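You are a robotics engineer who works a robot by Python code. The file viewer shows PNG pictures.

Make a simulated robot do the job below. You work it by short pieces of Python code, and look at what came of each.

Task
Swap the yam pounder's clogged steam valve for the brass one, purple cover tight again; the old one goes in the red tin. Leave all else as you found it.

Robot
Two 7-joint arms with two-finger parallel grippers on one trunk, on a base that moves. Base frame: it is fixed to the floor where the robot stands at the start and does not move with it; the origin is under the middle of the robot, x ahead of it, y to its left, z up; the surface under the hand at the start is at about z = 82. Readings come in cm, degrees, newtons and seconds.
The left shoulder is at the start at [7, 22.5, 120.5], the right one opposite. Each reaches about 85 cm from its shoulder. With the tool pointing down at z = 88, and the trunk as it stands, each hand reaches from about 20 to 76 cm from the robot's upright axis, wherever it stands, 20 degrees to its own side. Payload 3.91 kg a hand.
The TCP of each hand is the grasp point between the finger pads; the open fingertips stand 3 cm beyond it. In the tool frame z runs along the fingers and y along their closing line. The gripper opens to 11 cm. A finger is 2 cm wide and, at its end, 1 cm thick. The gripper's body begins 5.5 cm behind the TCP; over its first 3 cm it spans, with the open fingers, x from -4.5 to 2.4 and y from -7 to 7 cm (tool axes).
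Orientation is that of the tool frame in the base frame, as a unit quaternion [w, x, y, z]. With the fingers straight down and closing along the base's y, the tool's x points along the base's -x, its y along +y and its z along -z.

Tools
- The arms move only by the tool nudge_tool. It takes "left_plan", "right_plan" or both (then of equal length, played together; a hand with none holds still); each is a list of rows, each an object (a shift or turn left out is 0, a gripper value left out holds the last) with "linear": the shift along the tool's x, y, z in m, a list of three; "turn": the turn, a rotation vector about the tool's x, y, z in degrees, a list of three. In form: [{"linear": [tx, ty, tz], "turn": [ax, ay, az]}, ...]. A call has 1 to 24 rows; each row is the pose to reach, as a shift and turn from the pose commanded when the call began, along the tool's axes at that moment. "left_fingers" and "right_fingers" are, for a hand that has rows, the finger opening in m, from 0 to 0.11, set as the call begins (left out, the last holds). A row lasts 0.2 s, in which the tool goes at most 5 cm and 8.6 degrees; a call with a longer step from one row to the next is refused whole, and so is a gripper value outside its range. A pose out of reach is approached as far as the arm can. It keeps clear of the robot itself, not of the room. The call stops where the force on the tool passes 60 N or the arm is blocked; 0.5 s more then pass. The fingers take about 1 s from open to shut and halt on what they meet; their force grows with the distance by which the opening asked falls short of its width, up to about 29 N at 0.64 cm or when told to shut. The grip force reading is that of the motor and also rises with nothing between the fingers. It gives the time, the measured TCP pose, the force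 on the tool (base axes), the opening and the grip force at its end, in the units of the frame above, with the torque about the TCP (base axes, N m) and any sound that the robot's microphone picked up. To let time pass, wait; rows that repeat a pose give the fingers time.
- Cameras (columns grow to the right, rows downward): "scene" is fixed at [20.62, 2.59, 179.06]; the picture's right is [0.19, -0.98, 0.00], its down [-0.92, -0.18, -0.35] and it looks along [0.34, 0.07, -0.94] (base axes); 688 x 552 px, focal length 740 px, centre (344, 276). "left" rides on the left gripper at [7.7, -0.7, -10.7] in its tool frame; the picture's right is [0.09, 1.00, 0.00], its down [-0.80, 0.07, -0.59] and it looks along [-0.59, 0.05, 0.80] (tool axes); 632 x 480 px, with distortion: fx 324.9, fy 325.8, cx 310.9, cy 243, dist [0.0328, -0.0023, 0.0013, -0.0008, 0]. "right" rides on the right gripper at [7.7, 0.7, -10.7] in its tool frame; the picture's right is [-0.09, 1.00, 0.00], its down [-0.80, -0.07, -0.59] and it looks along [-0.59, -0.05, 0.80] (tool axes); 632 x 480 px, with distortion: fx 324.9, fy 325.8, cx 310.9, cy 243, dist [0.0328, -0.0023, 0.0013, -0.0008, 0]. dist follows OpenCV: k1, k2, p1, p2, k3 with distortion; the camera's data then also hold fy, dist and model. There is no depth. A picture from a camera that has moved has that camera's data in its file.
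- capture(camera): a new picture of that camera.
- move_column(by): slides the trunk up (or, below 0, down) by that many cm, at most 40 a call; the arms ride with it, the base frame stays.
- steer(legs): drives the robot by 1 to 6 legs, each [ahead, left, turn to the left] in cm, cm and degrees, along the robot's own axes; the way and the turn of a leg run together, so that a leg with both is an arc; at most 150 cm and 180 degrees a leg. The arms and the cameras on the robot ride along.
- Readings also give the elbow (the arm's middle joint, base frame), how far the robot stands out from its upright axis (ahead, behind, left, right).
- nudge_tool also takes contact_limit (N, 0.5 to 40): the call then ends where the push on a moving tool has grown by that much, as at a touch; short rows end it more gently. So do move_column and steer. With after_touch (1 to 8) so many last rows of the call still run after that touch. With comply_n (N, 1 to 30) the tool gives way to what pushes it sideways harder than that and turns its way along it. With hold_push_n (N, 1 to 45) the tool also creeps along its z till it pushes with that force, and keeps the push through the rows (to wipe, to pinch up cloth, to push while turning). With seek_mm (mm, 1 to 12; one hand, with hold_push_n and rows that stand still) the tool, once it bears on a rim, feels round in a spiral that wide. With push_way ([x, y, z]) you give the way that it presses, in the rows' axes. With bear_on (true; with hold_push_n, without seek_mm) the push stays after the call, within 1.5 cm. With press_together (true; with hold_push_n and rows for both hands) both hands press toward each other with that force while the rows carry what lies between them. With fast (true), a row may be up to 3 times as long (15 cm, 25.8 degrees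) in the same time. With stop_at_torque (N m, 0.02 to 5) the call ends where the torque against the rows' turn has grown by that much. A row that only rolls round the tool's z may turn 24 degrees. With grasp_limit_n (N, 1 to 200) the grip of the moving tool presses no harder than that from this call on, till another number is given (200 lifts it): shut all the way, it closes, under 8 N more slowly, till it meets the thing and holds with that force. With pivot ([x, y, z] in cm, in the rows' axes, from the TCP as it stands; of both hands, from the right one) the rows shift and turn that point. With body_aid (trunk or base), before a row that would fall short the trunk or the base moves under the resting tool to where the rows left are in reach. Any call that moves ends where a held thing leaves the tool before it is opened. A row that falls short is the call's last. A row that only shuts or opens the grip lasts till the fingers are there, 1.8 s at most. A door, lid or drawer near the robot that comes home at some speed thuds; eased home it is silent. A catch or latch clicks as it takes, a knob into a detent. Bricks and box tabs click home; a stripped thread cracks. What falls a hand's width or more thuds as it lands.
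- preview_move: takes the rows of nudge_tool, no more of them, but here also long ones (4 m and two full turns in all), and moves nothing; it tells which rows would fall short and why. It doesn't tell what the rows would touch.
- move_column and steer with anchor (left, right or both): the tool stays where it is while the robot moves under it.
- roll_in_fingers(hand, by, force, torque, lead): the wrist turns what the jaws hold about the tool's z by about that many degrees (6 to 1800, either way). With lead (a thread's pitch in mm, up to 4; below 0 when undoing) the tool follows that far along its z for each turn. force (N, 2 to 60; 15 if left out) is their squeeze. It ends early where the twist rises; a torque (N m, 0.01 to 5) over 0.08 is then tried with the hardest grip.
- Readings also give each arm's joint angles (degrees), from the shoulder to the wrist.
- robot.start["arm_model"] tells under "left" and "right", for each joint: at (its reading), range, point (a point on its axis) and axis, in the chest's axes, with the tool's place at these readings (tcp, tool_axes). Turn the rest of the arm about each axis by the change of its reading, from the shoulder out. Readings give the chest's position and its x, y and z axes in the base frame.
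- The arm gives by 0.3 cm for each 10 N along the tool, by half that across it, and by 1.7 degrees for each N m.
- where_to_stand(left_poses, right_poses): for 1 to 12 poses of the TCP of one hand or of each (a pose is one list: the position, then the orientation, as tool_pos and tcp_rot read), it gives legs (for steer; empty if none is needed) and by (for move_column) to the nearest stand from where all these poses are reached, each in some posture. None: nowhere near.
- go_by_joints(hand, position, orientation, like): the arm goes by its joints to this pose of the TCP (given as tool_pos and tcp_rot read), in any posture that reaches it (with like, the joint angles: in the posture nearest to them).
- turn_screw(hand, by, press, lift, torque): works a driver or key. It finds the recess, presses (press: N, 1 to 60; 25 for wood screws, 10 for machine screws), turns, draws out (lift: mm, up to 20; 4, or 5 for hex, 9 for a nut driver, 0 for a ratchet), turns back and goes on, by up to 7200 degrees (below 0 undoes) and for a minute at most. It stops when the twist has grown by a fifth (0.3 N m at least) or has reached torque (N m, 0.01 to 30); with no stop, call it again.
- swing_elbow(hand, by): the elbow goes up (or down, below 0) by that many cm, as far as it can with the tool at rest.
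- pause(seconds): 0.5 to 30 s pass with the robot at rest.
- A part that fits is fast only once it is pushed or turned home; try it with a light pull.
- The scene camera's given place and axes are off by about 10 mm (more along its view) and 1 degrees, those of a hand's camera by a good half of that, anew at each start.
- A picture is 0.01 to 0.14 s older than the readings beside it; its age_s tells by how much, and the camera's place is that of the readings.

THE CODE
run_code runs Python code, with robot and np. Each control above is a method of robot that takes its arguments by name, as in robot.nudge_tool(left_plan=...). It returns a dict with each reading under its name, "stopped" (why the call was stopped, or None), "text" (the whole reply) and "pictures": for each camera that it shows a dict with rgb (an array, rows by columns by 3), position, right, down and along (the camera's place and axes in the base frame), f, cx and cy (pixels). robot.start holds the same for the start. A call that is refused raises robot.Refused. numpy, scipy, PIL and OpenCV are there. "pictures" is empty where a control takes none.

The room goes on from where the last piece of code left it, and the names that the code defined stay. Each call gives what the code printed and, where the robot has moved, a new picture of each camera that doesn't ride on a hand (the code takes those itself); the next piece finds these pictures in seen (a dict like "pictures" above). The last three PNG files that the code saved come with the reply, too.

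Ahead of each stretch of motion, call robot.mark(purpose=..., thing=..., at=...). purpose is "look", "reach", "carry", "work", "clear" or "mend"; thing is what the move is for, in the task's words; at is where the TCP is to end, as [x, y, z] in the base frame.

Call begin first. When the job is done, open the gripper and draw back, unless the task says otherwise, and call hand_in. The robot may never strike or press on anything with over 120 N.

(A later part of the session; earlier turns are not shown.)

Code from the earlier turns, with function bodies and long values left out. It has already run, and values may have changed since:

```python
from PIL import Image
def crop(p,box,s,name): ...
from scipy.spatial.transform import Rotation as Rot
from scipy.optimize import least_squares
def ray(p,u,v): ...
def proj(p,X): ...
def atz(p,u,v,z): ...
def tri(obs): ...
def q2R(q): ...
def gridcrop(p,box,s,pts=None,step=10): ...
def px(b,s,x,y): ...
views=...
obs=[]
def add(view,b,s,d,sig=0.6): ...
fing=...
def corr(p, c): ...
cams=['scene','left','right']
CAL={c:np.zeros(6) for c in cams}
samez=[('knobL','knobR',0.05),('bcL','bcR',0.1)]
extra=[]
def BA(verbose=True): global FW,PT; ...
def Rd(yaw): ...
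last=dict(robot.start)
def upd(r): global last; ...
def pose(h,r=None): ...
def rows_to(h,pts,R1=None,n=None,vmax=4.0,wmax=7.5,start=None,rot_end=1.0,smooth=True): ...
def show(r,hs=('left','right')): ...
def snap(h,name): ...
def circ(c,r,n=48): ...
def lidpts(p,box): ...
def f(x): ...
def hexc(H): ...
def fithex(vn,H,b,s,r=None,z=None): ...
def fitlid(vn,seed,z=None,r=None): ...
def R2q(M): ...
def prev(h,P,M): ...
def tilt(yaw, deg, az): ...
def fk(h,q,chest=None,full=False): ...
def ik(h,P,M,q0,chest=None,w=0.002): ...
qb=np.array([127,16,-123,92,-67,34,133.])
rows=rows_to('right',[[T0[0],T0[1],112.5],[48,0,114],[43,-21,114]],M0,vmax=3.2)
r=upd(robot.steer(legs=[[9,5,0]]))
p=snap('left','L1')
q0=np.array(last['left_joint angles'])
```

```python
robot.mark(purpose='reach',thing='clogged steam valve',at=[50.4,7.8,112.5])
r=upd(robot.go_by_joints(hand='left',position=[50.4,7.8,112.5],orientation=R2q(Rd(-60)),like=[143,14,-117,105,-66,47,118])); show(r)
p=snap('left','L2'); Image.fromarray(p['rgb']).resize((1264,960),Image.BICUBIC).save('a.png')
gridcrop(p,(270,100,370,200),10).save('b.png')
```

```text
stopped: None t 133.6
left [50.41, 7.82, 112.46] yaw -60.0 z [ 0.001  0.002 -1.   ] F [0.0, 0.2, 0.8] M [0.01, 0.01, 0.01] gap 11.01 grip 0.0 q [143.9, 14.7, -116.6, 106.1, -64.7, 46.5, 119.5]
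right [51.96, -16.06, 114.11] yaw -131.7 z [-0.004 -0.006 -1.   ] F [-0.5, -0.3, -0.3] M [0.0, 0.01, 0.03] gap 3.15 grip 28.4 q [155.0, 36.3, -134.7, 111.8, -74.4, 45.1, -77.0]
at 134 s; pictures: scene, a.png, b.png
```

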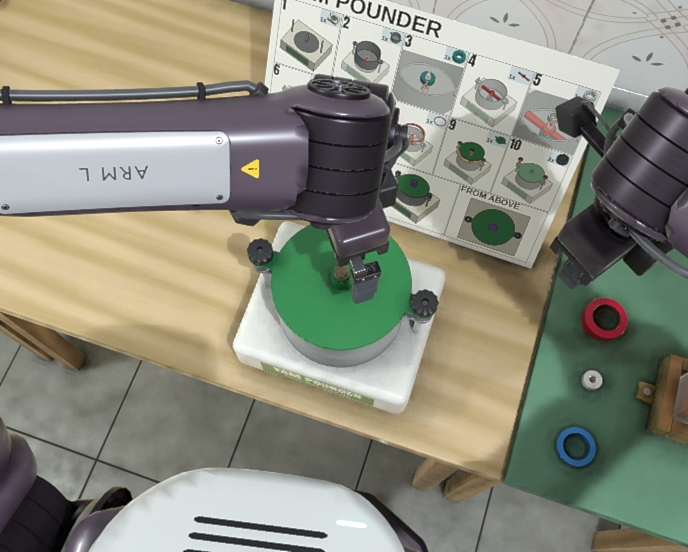

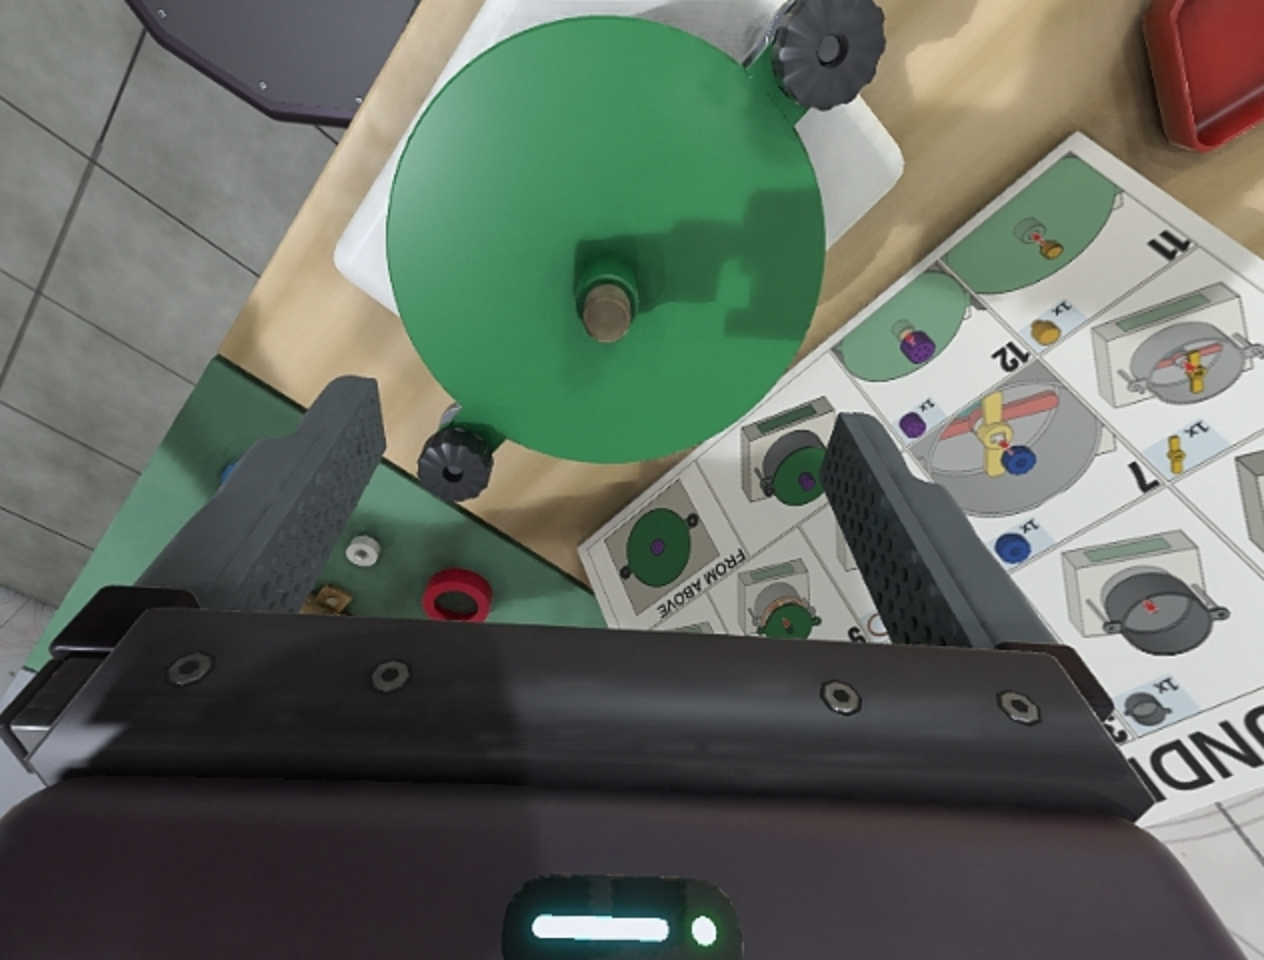

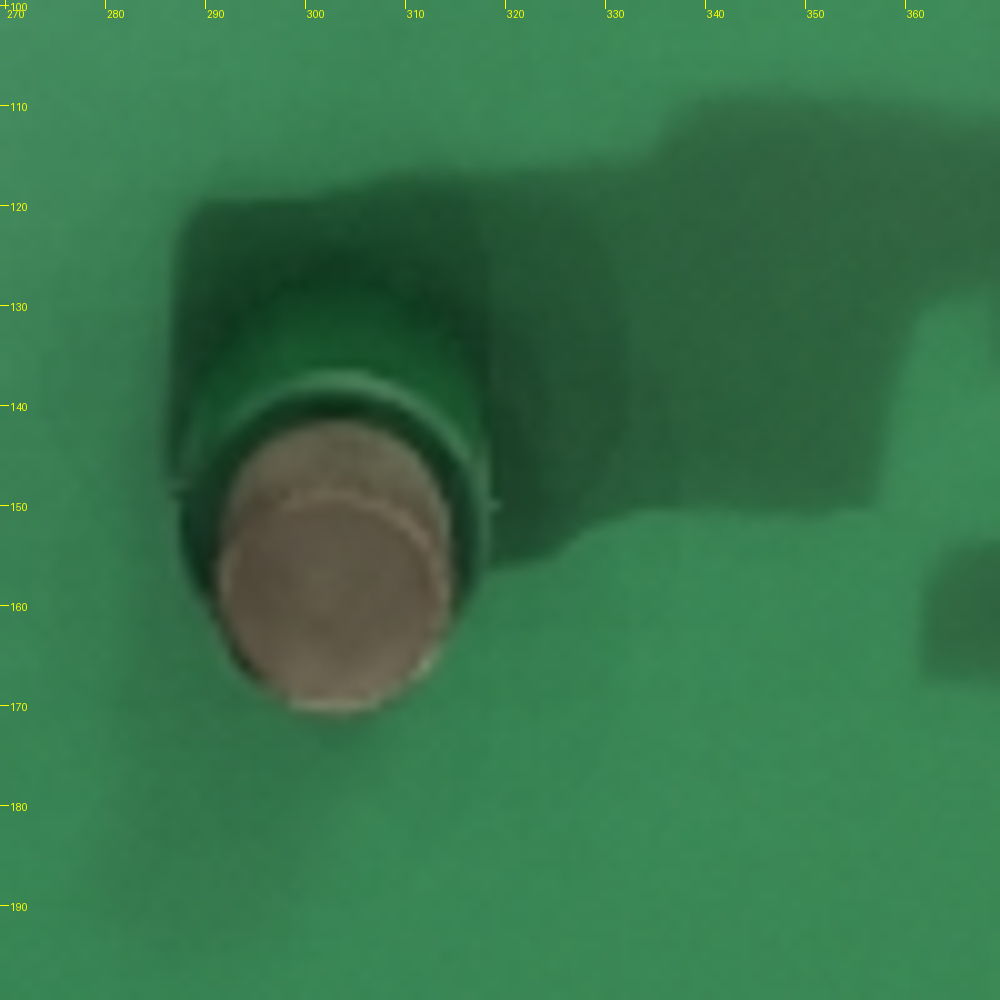

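```python
MOUNT={}
for h,vs in(('left',['L0','L1','L2']),('right',['R0','R1','R2','R3','R4','R5'])):
    A=[];Pp=[]
    for vn in vs:
        _,p,T_,M=views[vn];A.append(M.T@np.stack([p['right'],p['down'],p['along']],1));Pp.append(M.T@(p['position']-T_))
    A=Rot.from_matrix(A).mean().as_matrix();print(h,np.mean(Pp,0).round(2),A.T.round(3).tolist())
    m={k:v for k,v in views[vs[0]][1].items() if k!='rgb'};m['position']=np.array([7.7,-.7 if h=='left' else .7,-10.7]);m['right'],m['down'],m['along']=A.T;MOUNT[h]=m
def toolcam(h,c=None): return corr(MOUNT[h],CAL[h] if c is None else c)
def tpose(vn):
    h,p,T_,M=views[vn];m=MOUNT[h]
    M2=np.stack([p['right'],p['down'],p['along']],1)@np.stack([m['right'],m['down'],m['along']],0)
    Mm=Rot.from_matrix([M,M2]).mean().as_matrix();T2=p['position']-Mm@m['position']
    return (T_+T2)/2,Mm
NU={}
def cam(vn,c=None,nu=None):
    h=views[vn][0]
    if h=='scene': return corr(views[vn][1],CAL[h] if c is None else c)
    if vn not in TP: TP[vn]=tpose(vn)
    T_,M=TP[vn];nu=NU.get(vn,np.zeros(6)) if nu is None else nu
    T_=T_+nu[:3];M=Rot.from_rotvec(nu[3:]).as_matrix()@M
    q=toolcam(h,c);q['position']=T_+M@q['position']
    for k in('right','down','along'): q[k]=M@q[k]
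    return q
TP={}
fing={h:[((fx,fy),uv) for (fx,fy),uv in fing[h]] for h in fing}
def BA(verbose=True,only=None):
    global PT,FW
    names=sorted({o[1] for o in obs if sum(1 for x in obs if x[1]==o[1])>1})
    used=sorted({o[0] for o in obs});hv=[v for v in used if views[v][0]!='scene']
    X0=[tri([(cam(o[0]),o[2],o[3]) for o in obs if o[1]==n])[0] for n in names]
    x0=np.concatenate([CAL[c] for c in cams]+[[0.95,3.0]]+[NU.get(v,np.zeros(6)) for v in hv]+X0);k0=20+6*len(hv)
    by={v:[o for o in obs if o[0]==v and o[1] in names] for v in used}
    def res(x,lab=None):
        C={c:x[6*i:6*i+6] for i,c in enumerate(cams)};w,tz=x[18:20];N=dict(zip(hv,x[20:k0].reshape(-1,6)));P=dict(zip(names,x[k0:].reshape(-1,3)))
        V={k:cam(k,C[views[k][0]],N.get(k)) for k in used};r=[]
        for v in used:
            if not by[v]: continue
            e=proj(V[v],np.array([P[o[1]] for o in by[v]]))-np.array([o[2:4] for o in by[v]]);r+=list((e/np.array([o[4] for o in by[v]])[:,None]).ravel())
            if lab is not None: lab+=[(v,o[1],ee.round(1)) for o,ee in zip(by[v],e)]
        for h in('left','right'):
            e=proj(toolcam(h,C[h]),np.array([[fx*w,fy,tz] for (fx,fy),uv in fing[h]]))-np.array([uv for _,uv in fing[h]]);r+=list(e.ravel()/1.2)
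            if lab is not None: lab+=[(h,'fing',ee.round(1)) for ee in e]
        r+=list(C['scene']/np.array([.7,.7,1.2,.012,.012,.012]))
        for h in('left','right'): r+=list(C[h]/np.array([.4,.4,.6,.008,.008,.008]))
        for v in hv: r+=list(N[v]/np.array([.08,.08,.08,.002,.002,.002]))
        r+=[(w-.95)/.1,(tz-3)/.1]
        for a,b,s in samez: r.append((P[a][2]-P[b][2])/s)
        for f in extra: r+=list(f(P,V))
        return np.array(r)
    s=least_squares(res,x0,loss='soft_l1',f_scale=2,x_scale='jac');x=s.x
    for i,c in enumerate(cams): CAL[c]=x[6*i:6*i+6]
    NU.update(dict(zip(hv,x[20:k0].reshape(-1,6))));PT=dict(zip(names,x[k0:].reshape(-1,3)));FW=x[18:20]
    sd=np.sqrt(np.diag(np.linalg.inv(s.jac.T@s.jac)))
    if verbose:
        print('cost',s.cost,'finger',FW)
        for c in cams: print(c,CAL[c][:3].round(2),np.degrees(CAL[c][3:]).round(2))
        for i,n in enumerate(names):
            if only is None or n in only: print(n,PT[n].round(2),sd[k0+3*i:k0+3+3*i].round(2))
        lab=[];res(x,lab);print([l for l in lab if np.abs(l[2]).max()>1.3])
add('L2',(0,0),2,dict(knobL=(833,48),knobR=(452,473),bcL=(1077,131),bcR=(578,549),v11=(1050,249),vic=(1045,332),pic=(912,425),p12=(917,347),b7=(1018,460),n11=(1168,243),fa=(657,547),ka=(692,521),kb=(626,572),fp=(807,481),wr=(365,551)))
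add('L2',(270,100),10,dict(old=(335,603)),0.5); add('S1',(300,235),12,dict(old=(497,428)),0.4)
add('L1',(0,0),2,dict(bcL=(385,321),v11=(291,360),vic=(223,397),pic=(82,369),p12=(161,330),b7=(99,450),n11=(0,0)) if False else dict(bcL=(385,321),v11=(291,360),vic=(223,397),pic=(82,369),p12=(161,330),b7=(99,450),brass=(713,269),holder=(712,265)))
add('L1',(0,0),2,dict(tin=(490,372)),1.2)
extra.append(lambda P,V:((P['old']-P['cov'])[:2]/0.04))
BA(only=['old','cov','knobL','knobR','brass','holder','tin','bcL','bcR'])
print(fitlid('L2',(300,60),r=8.11))
```

```text
left [  7.8   -0.72 -10.85] [[0.088, 0.996, 0.0], [-0.802, 0.071, -0.594], [-0.591, 0.052, 0.805]]
right [  7.73   0.7  -10.65] [[-0.088, 0.996, 0.0], [-0.801, -0.071, -0.595], [-0.593, -0.053, 0.804]]
cost 17.91081702774056 finger [0.9304529  2.99227664]
scene [ 0.37 -0.26  0.56] [ 0.37  0.36 -0.52]
left [ 0.22 -0.39 -0.35] [0.54 0.48 0.32]
right [0.47 0.09 0.19] [-0.64  0.47 -0.13]
bcL [70.07 24.94 82.09] [0.15 0.11 0.2 ]
bcR [ 63.8  -16.61  82.1 ] [0.15 0.13 0.21]
brass [63.59 47.71 84.54] [0.23 0.18 0.48]
cov [ 50.23   7.84 103.34] [0.07 0.05 0.17]
holder [63.76 47.9  82.93] [0.24 0.18 0.5 ]
knobL [ 51.42  17.56 100.86] [0.06 0.06 0.14]
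knobR [ 49.06  -1.88 100.86] [0.06 0.06 0.14]
old [ 50.23   7.83 102.55] [0.07 0.06 0.18]
tin [72.89 32.58 83.44] [0.33 0.15 0.52]
[]
(array([50.09 ,  7.702, 98.92 ,  8.11 ]), 282, 340)
at 134 s; pictures: none, as the robot has not moved
```

```python
pc=cam('L2');o=PT['old'];T_,M=TP['L2'];print(T_,NU['L2'],'old in tool',toolcam('left')['position']+np.stack([toolcam('left')[k] for k in('right','down','along')],1)@(np.stack([pc[k] for k in('right','down','along')])@(o-pc['position'])))
def ov(vn,box,s,cs,name,pc=None,n=20):
    pc=pc or cam(vn);pts=np.vstack([proj(pc,circ(c,r,n)) for c,r in cs]);gridcrop(views[vn][1],box,s,pts).save(name)
ov('L2',(275,115,335,180),16,[(o,.8),(o-[0,0,1.3],.8),(o-[0,0,1.3],1.1),(o-[0,0,3.6],1.1)],'a.png')
ov('S1',(320,255,360,295),20,[(o,.8),(o-[0,0,1.3],.8),(o-[0,0,1.3],1.1),(o-[0,0,3.6],1.1)],'b.png')
```

```text
[ 50.3014502    7.79443919 112.56130066] [ 6.28274167e-02  3.89702673e-02 -2.49461513e-02  2.55390503e-04
 -4.76071308e-04  3.81931264e-05] old in tool [ 0.05656765 -0.13774465  9.98827447]
at 134 s; pictures: a.png, b.png
```

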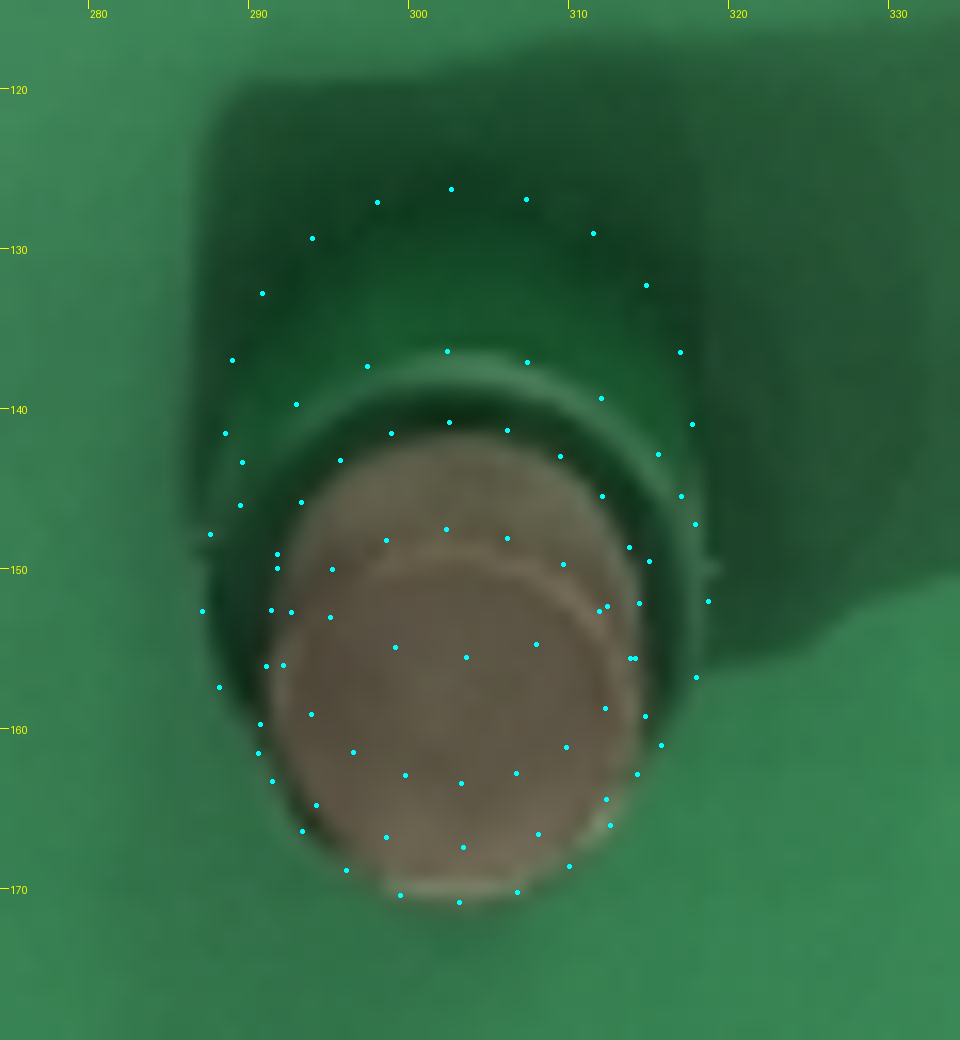

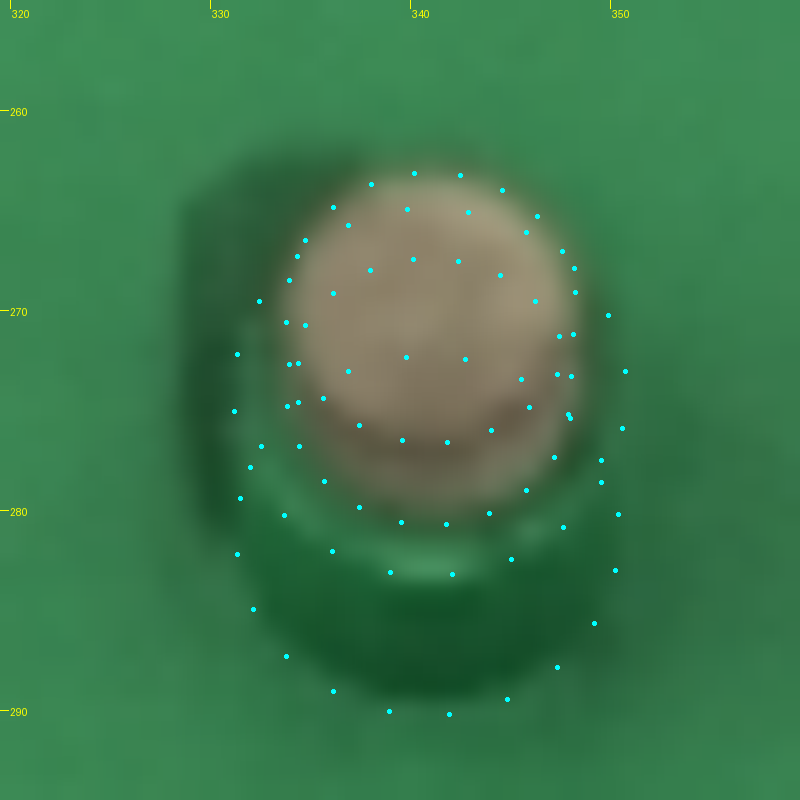

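```python
def rel(h,d,turn=(0,0,0),vmax=2.5,n=None):
    # straight move by d (cm, tool axes) from the commanded pose
    M=pose(h)[1];T_=pose(h)[0]
    return rows_to(h,[T_+M@np.array(d,float)],M@Rot.from_rotvec(turn,degrees=True).as_matrix(),vmax=vmax,n=n)
robot.mark(purpose='reach',thing='clogged steam valve',at=[50.25,7.8,104.6])
r=upd(robot.nudge_tool(left_plan=rel('left',[0.05,-0.13,7.9],vmax=2.0),left_fingers=0.03)); show(r,['left'])
p=snap('left','L3')
tc=toolcam('left')
ov('L3',(250,150,360,260),9,[([0,0,2.09],.8),([0,0,3.3],.8),([0,0,3.3],1.1),([0,0,5.7],1.1)],'a.png',pc=tc)
```

```text
stopped: None t 135.2
left [50.27, 7.7, 104.53] yaw -60.0 z [-0.004 -0.002 -1.   ] F [0.3, -0.5, -0.7] M [-0.01, 0.01, -0.02] gap 2.99 grip 0.1 q [135.0, 14.7, -119.1, 110.7, -59.2, 34.9, 124.4]
at 135 s; pictures: scene, a.png
```

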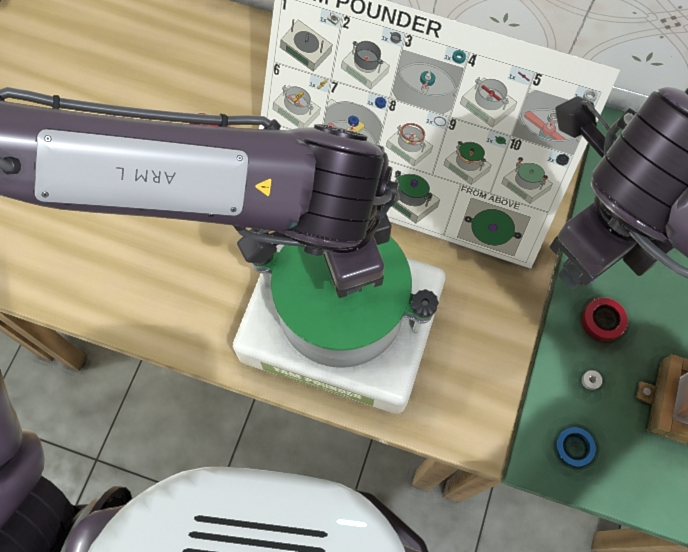

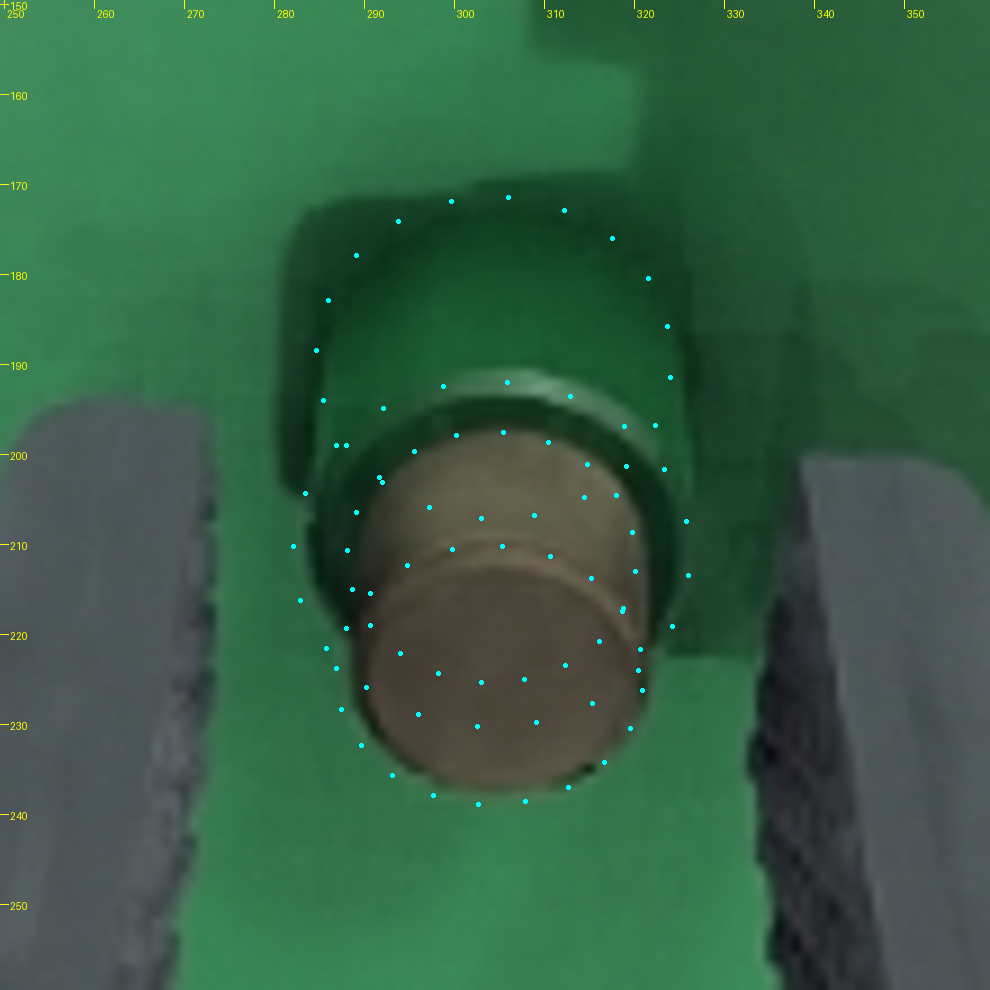

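```python
robot.mark(purpose='work',thing='clogged steam valve',at=[50.25,7.75,108])
r=upd(robot.nudge_tool(left_plan=[{'linear':[0,0,0]}],left_fingers=0.0)); show(r,['left'])
old_grip=pose('left'); p=snap('left','L4')
if 1.2<r['left_finger_gap']<1.8:
    r=upd(robot.nudge_tool(left_plan=rel('left',[0,0,-3.5],n=7),contact_limit=14)); show(r,['left']); print([l for l in r['text'].split('\n') if 'sound' in l or 'stopped' in l])
    p=snap('left','L5')
a=gridcrop(views['L4'][1],(260,130,350,260),8);b=gridcrop(p,(260,130,350,260),8)
im=Image.new('RGB',(1440,1040)); im.paste(a,(0,0)); im.paste(b,(720,0)); im.save('a.png')
```

```text
stopped: None t 136.0
left [50.26, 7.68, 104.5] yaw -60.0 z [-0.003 -0.001 -1.   ] F [0.0, -0.5, 1.0] M [-0.04, 0.01, 0.02] gap 1.46 grip 28.8 q [134.9, 14.6, -119.1, 110.6, -59.2, 34.9, 124.4]
stopped: None t 137.9
left [50.35, 7.85, 107.97] yaw -60.0 z [-0.003 -0.001 -1.   ] F [0.6, 1.0, -0.1] M [-0.01, 0.0, 0.0] gap 1.46 grip 29.1 q [138.3, 15.4, -117.2, 109.2, -62.2, 39.6, 122.3]
[]
at 138 s; pictures: scene, a.png
```

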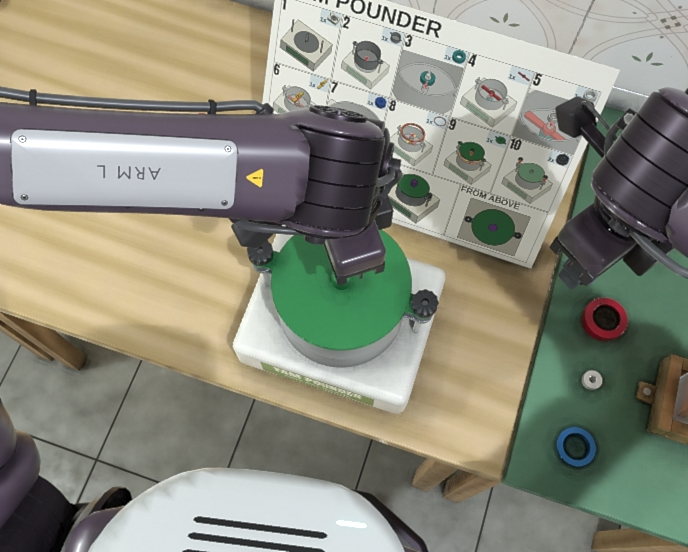

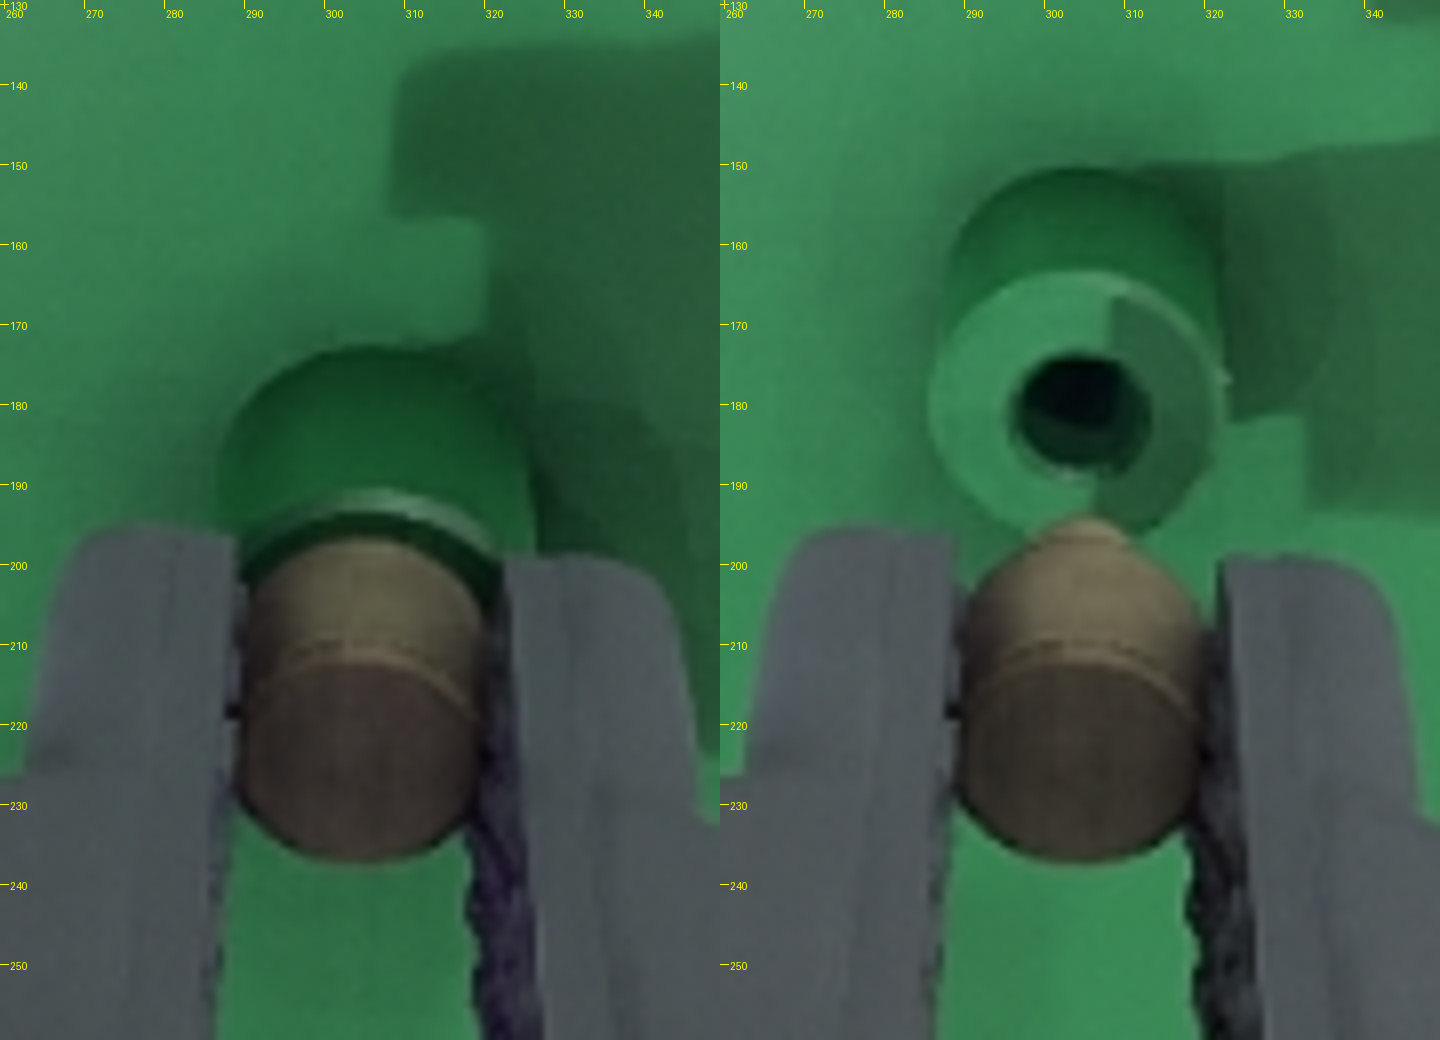

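```python
tc=toolcam('left')
for z in(4.2,4.5,4.8,5.1): print(z,[proj(tc,[[r_,0,z]])[0].round(1).tolist() for r_ in(.35,.45)])
print('hole in tool',[ (z,atz(tc,*px((260,130),8,1082-720,415),z).round(2)) for z in(6.7,6.8,6.9)])
Sc=cam('S0');L0c=cam('L0')
cs=[((290,95),(1105,545)),((578,245),(820,440)),((372,535),(925,190)),((75,365),(1240,310))]
for a,b in cs: print(tri([(Sc,*px((160,100),7,*a)),(L0c,*px((230,185),7,b[0]-700,b[1]))]))
tin=np.array([72.9,32.7,87.3])
rows=rows_to('left',[[52,12,110],[60,30,107],[72.3,33.2,99],tin],Rd(-60),vmax=4.2)
T0,M0=pose('left');print(len(rows),[np.round(T0+M0@np.array(x['linear'])*100,1).tolist() for x in rows])
print(robot.preview_move(left_plan=rows)['text'])
print('board top-left',atz(Sc,275,0,103),'top right',[atz(Sc,619,68,z).round(1) for z in(103,106,109)])
```

```text
4.2 [[304.8, 197.0], [304.9, 195.3]]
4.5 [[304.8, 194.3], [305.0, 192.6]]
4.8 [[304.8, 191.7], [305.0, 190.0]]
5.1 [[304.9, 189.1], [305.0, 187.4]]
hole in tool [(6.7, array([0.05, 0.01, 6.7 ])), (6.8, array([0.  , 0.01, 6.8 ])), (6.9, array([-0.05,  0.02,  6.9 ]))]
(array([77.62, 34.59, 84.04]), [0.03, 0.03])
(array([75.21, 27.67, 83.92]), [0.17, 0.17])
(array([67.76, 30.14, 84.13]), [0.0, 0.0])
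(array([70.57, 37.36, 83.74]), [0.01, 0.01])
16 [[50.5, 8.3, 108.2], [51.0, 9.5, 108.8], [52.1, 12.0, 109.4], [53.6, 15.5, 109.2], [55.2, 19.2, 108.8], [56.8, 22.7, 108.2], [58.8, 26.1, 107.3], [61.3, 28.9, 106.0], [64.3, 30.9, 104.2], [67.5, 31.9, 102.1], [70.3, 32.6, 99.3], [72.0, 32.9, 95.8], [72.6, 32.9, 92.1], [72.8, 32.8, 89.2], [72.9, 32.7, 87.8], [72.9, 32.7, 87.3]]
every row is in reach
board top-left [ 84.45801137  23.38508006 103.        ] top right [array([ 83. , -20.3, 103. ]), array([ 80.6, -19.4, 106. ]), array([ 78.1, -18.5, 109. ])]
at 138 s; pictures: scene
```

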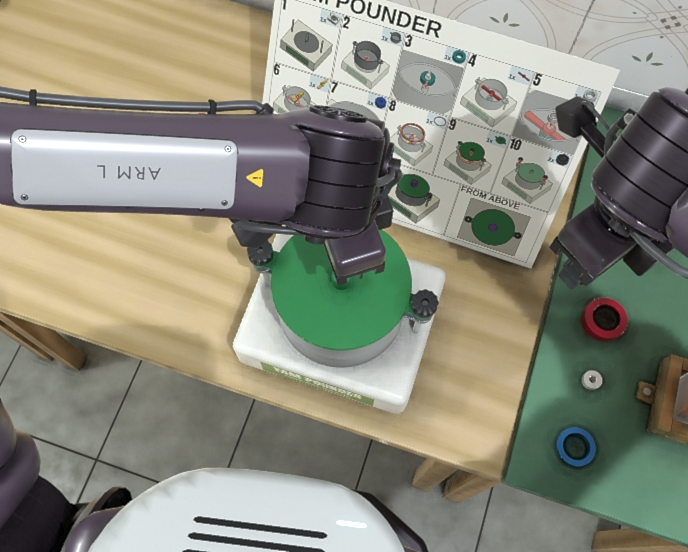

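```python
robot.mark(purpose='carry',thing='clogged steam valve',at=tin.tolist())
r=upd(robot.nudge_tool(left_plan=rows)); show(r,['left'])
p=snap('left','L6'); Image.fromarray(p['rgb']).resize((1264,960),Image.BICUBIC).save('a.png')
```

```text
stopped: None t 141.9
left [72.99, 32.75, 87.53] yaw -60.1 z [-0.002  0.004 -1.   ] F [0.3, 0.2, -0.6] M [-0.01, 0.0, 0.0] gap 1.46 grip 29.4 q [96.3, 20.4, -127.7, 46.4, -66.6, 28.0, 59.9]
at 142 s; pictures: scene, a.png
```

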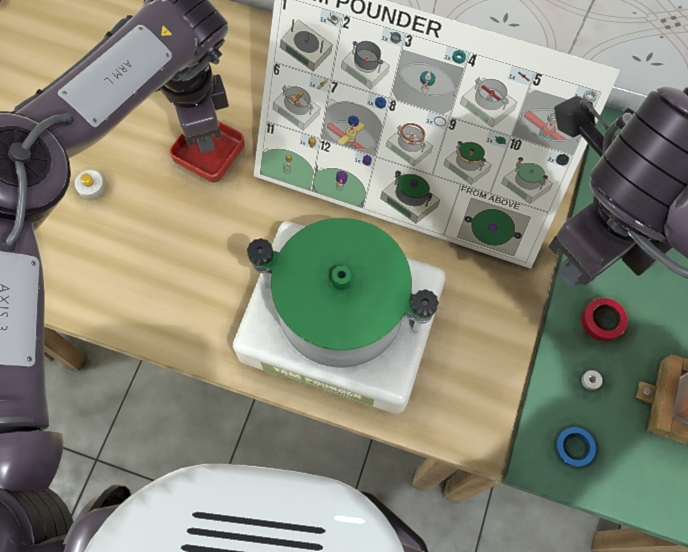

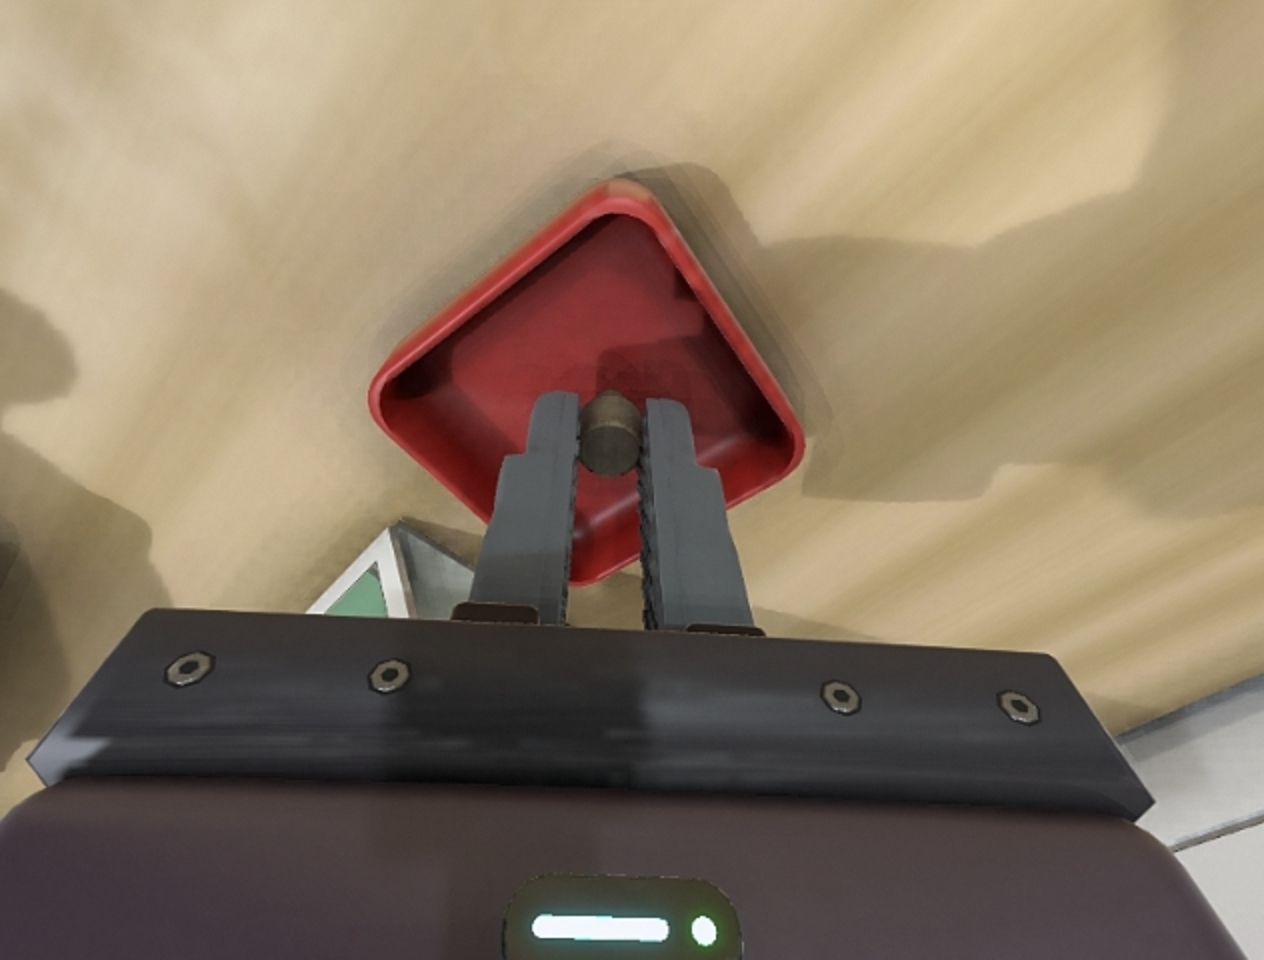

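```python
robot.mark(purpose='clear',thing='clogged steam valve',at=tin.tolist())
r=upd(robot.nudge_tool(left_plan=[{'linear':[0,0,0]}],left_fingers=0.03)); show(r,['left']); print([l for l in r['text'].split('\n') if 'sound' in l])
hov=[63.7,47.8,93.0]
robot.mark(purpose='reach',thing='brass valve',at=hov)
rows=rows_to('left',[[72.7,33.2,93],[66,44,95],hov],Rd(-60),vmax=4.0)
r=upd(robot.nudge_tool(left_plan=rows)); show(r,['left'])
p=snap('left','L7'); Image.fromarray(p['rgb']).resize((1264,960),Image.BICUBIC).save('a.png')
gridcrop(p,(250,110,360,220),9).save('b.png')
```

```text
stopped: None t 142.7
left [73.12, 32.69, 87.47] yaw -60.1 z [-0.003  0.002 -1.   ] F [0.0, -0.4, -0.5] M [0.01, 0.0, 0.01] gap 3.05 grip 0.0 q [96.2, 20.3, -127.8, 46.2, -66.6, 28.1, 59.8]
[]
stopped: None t 145.3
left [63.29, 47.68, 92.95] yaw -60.0 z [ 0.008  0.002 -1.   ] F [0.2, 0.2, -0.2] M [0.0, 0.01, -0.03] gap 3.05 grip 0.0 q [111.0, 52.2, -127.7, 73.3, -73.0, 17.7, 49.5]
at 145 s; pictures: scene, a.png, b.png
```

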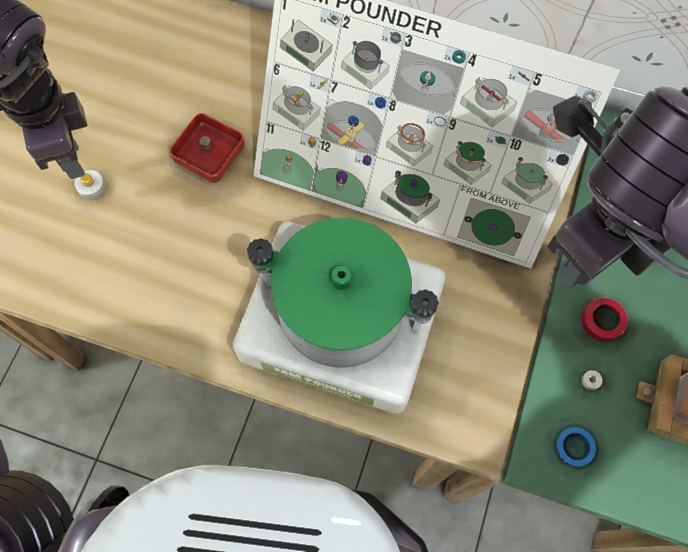

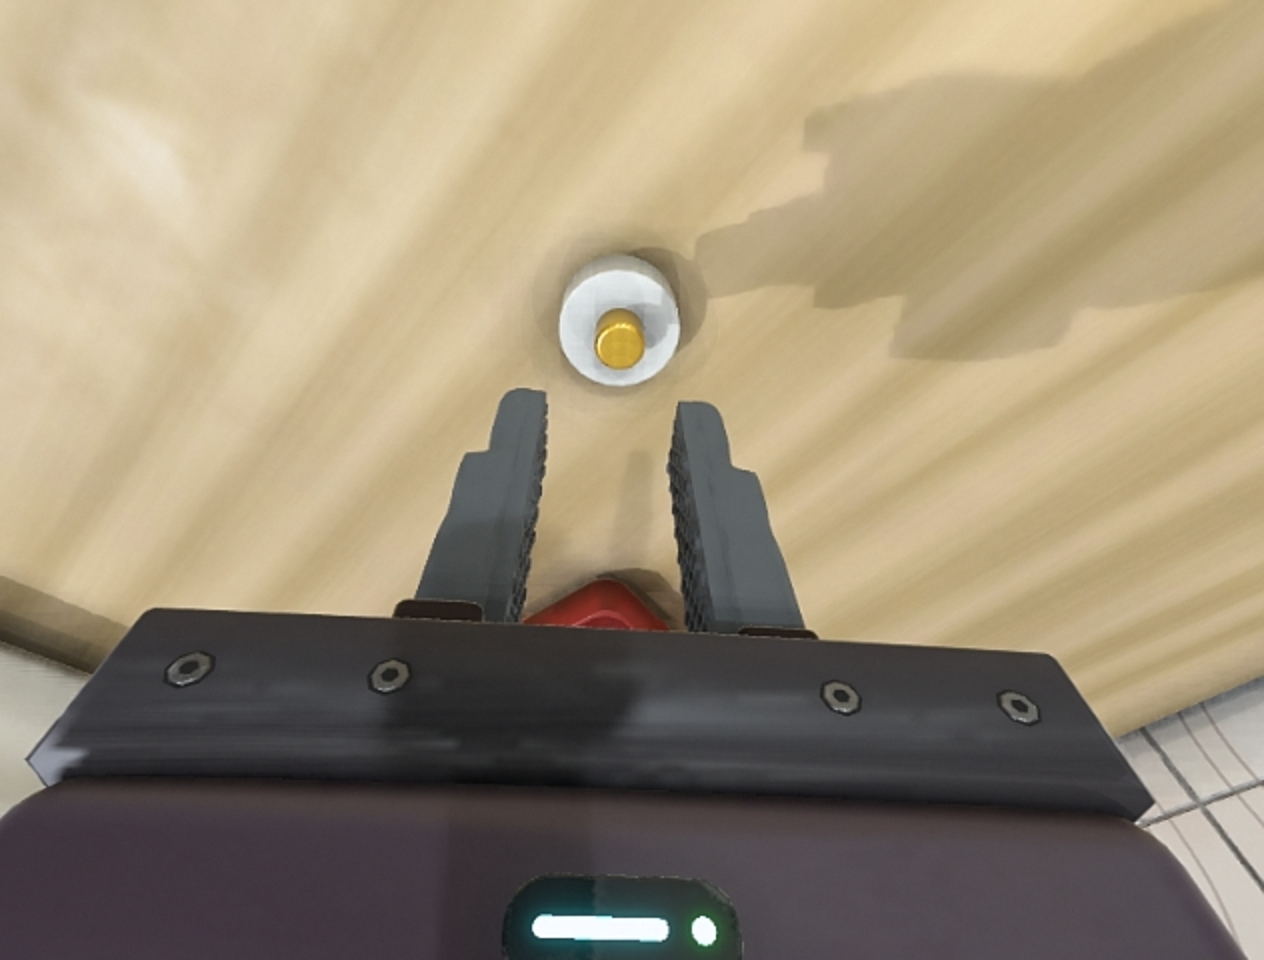

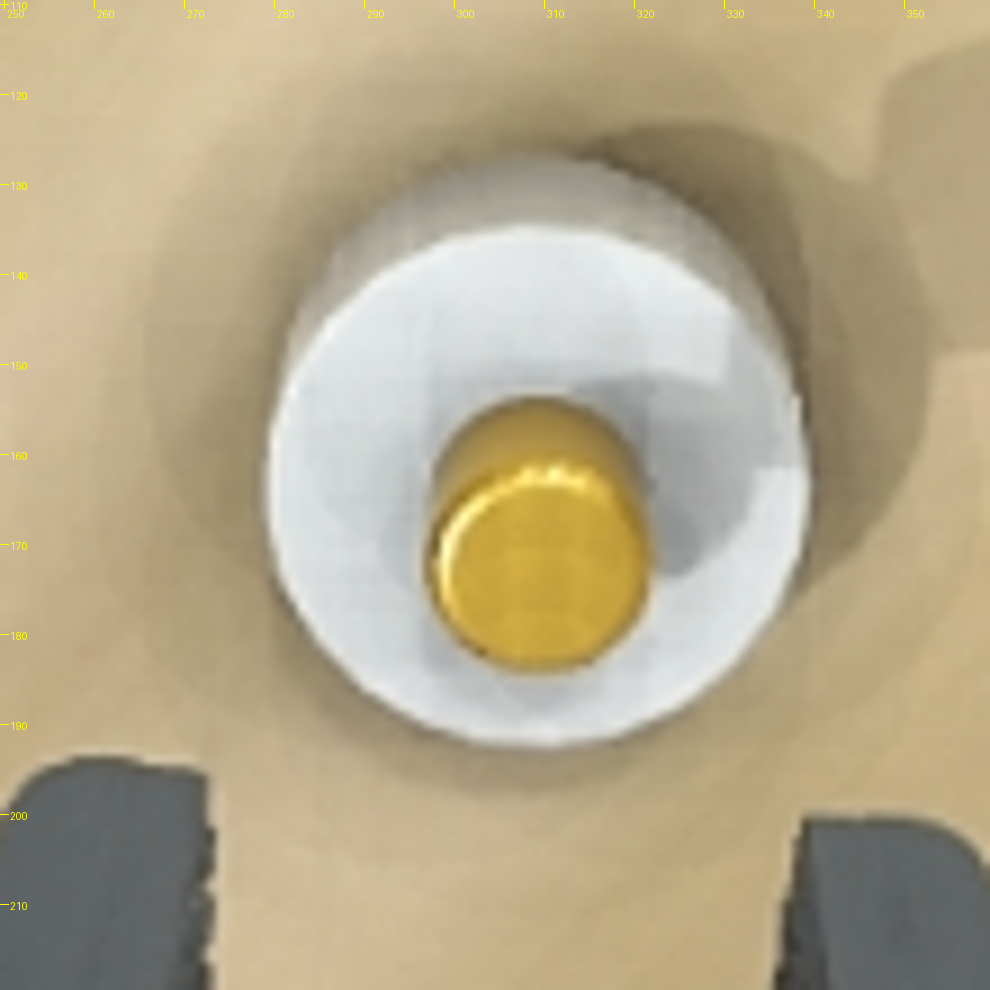

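```python
add('L7',(250,110),9,dict(brass=(539,570),holder=(539,500)),0.5)
BA(only=['brass','holder','old'])
def intool(vn,X):
    pc=cam(vn);tc=toolcam(views[vn][0]);return tc['position']+np.stack([tc[k] for k in('right','down','along')],1)@(np.stack([pc[k] for k in('right','down','along')])@(np.array(X)-pc['position']))
b=intool('L7',PT['brass']);print(b,intool('L7',PT['holder']),intool('L7',[63.6,47.7,82.05]))
tc=toolcam('left')
for z in(7.9,8.2,8.5): print(z,atz(tc,*px((250,110),9,539,570),z))
ov('L7',(270,115,350,200),12,[(b,.78),(b+[0,0,1.25],.78),(b+[0,0,1.25],2.0),(b+[0,0,2.65],2.0)],'a.png',pc=tc)
```

```text
cost 18.676263884633514 finger [0.93084402 2.99189525]
scene [ 0.38 -0.25  0.57] [ 0.38  0.35 -0.48]
left [ 0.22 -0.39 -0.35] [0.52 0.44 0.33]
right [0.47 0.09 0.18] [-0.65  0.46 -0.11]
brass [63.62 47.69 84.55] [0.09 0.08 0.23]
holder [63.62 47.73 83.37] [0.1  0.08 0.24]
old [ 50.23   7.83 102.56] [0.07 0.06 0.18]
[]
[-0.17710585  0.3037006   8.46674096] [-0.14179847  0.31039542  9.64200458] [-0.1508469   0.26855757 10.96537773]
7.9 [0.07193772 0.28107516 7.9       ]
8.2 [-0.05947934  0.29401759  8.2       ]
8.5 [-0.19089641  0.30696001  8.5       ]
at 145 s; pictures: a.png
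```

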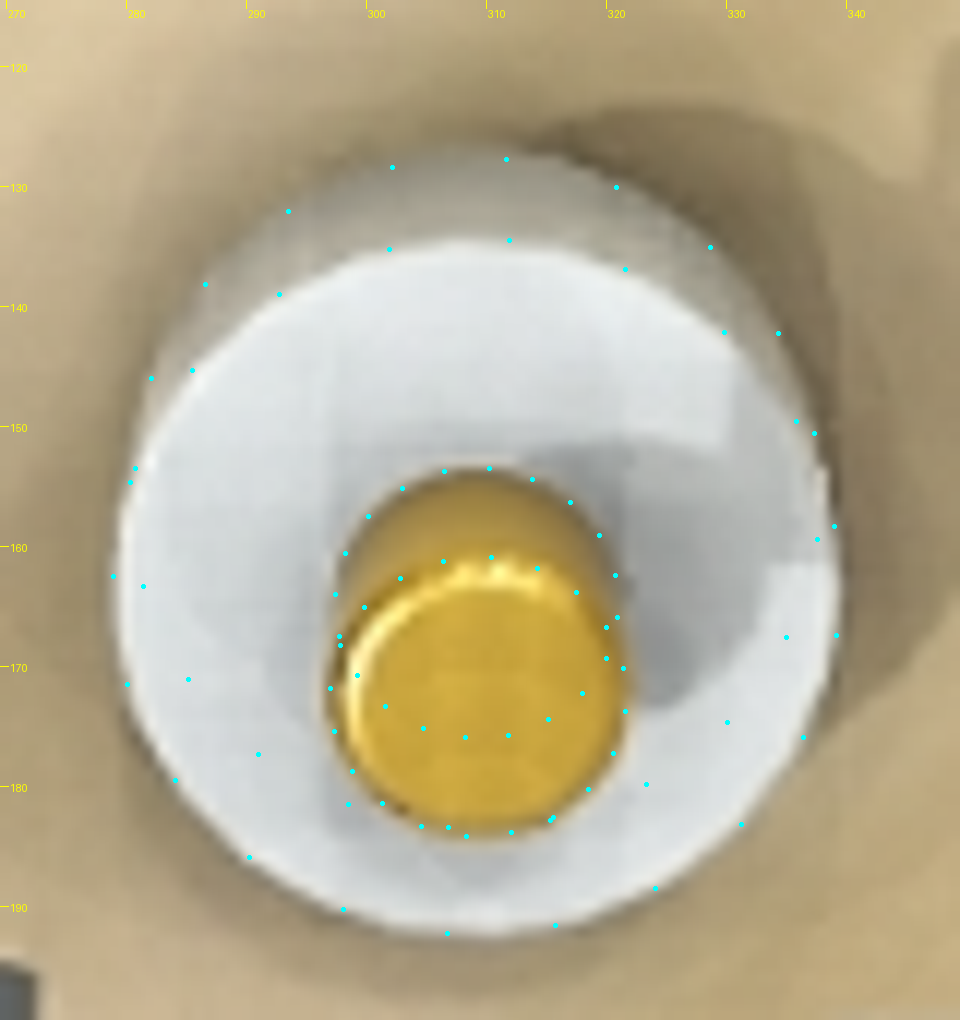

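```python
T0,M0=pose('left');tg=T0+M0@np.array([-0.15,0.30,8.4])+[0,0,2.15];print(tg)
robot.mark(purpose='reach',thing='brass valve',at=tg.round(2).tolist())
r=upd(robot.nudge_tool(left_plan=rows_to('left',[tg],Rd(-60),vmax=1.7))); show(r,['left'])
p=snap('left','L8')
a=gridcrop(views['L3'][1],(260,160,350,260),8,proj(tc,circ([0,0,2.09],.78,16)));b=gridcrop(p,(260,160,350,260),8,proj(tc,np.vstack([circ([0,0,2.09],.78,16),circ([0,0,3.34],2.0,24)])))
im=Image.new('RGB',(1440,800)); im.paste(a,(0,0)); im.paste(b,(720,0)); im.save('a.png')
```

```text
[63.69364489 47.7185315  86.70309068]
stopped: None t 146.7
left [63.71, 47.61, 86.68] yaw -60.1 z [-0.005 -0.001 -1.   ] F [0.0, 0.2, -1.0] M [-0.04, 0.0, -0.01] gap 3.05 grip 0.0 q [101.9, 49.7, -127.1, 68.4, -66.3, 17.2, 49.7]
at 147 s; pictures: scene, a.png
```

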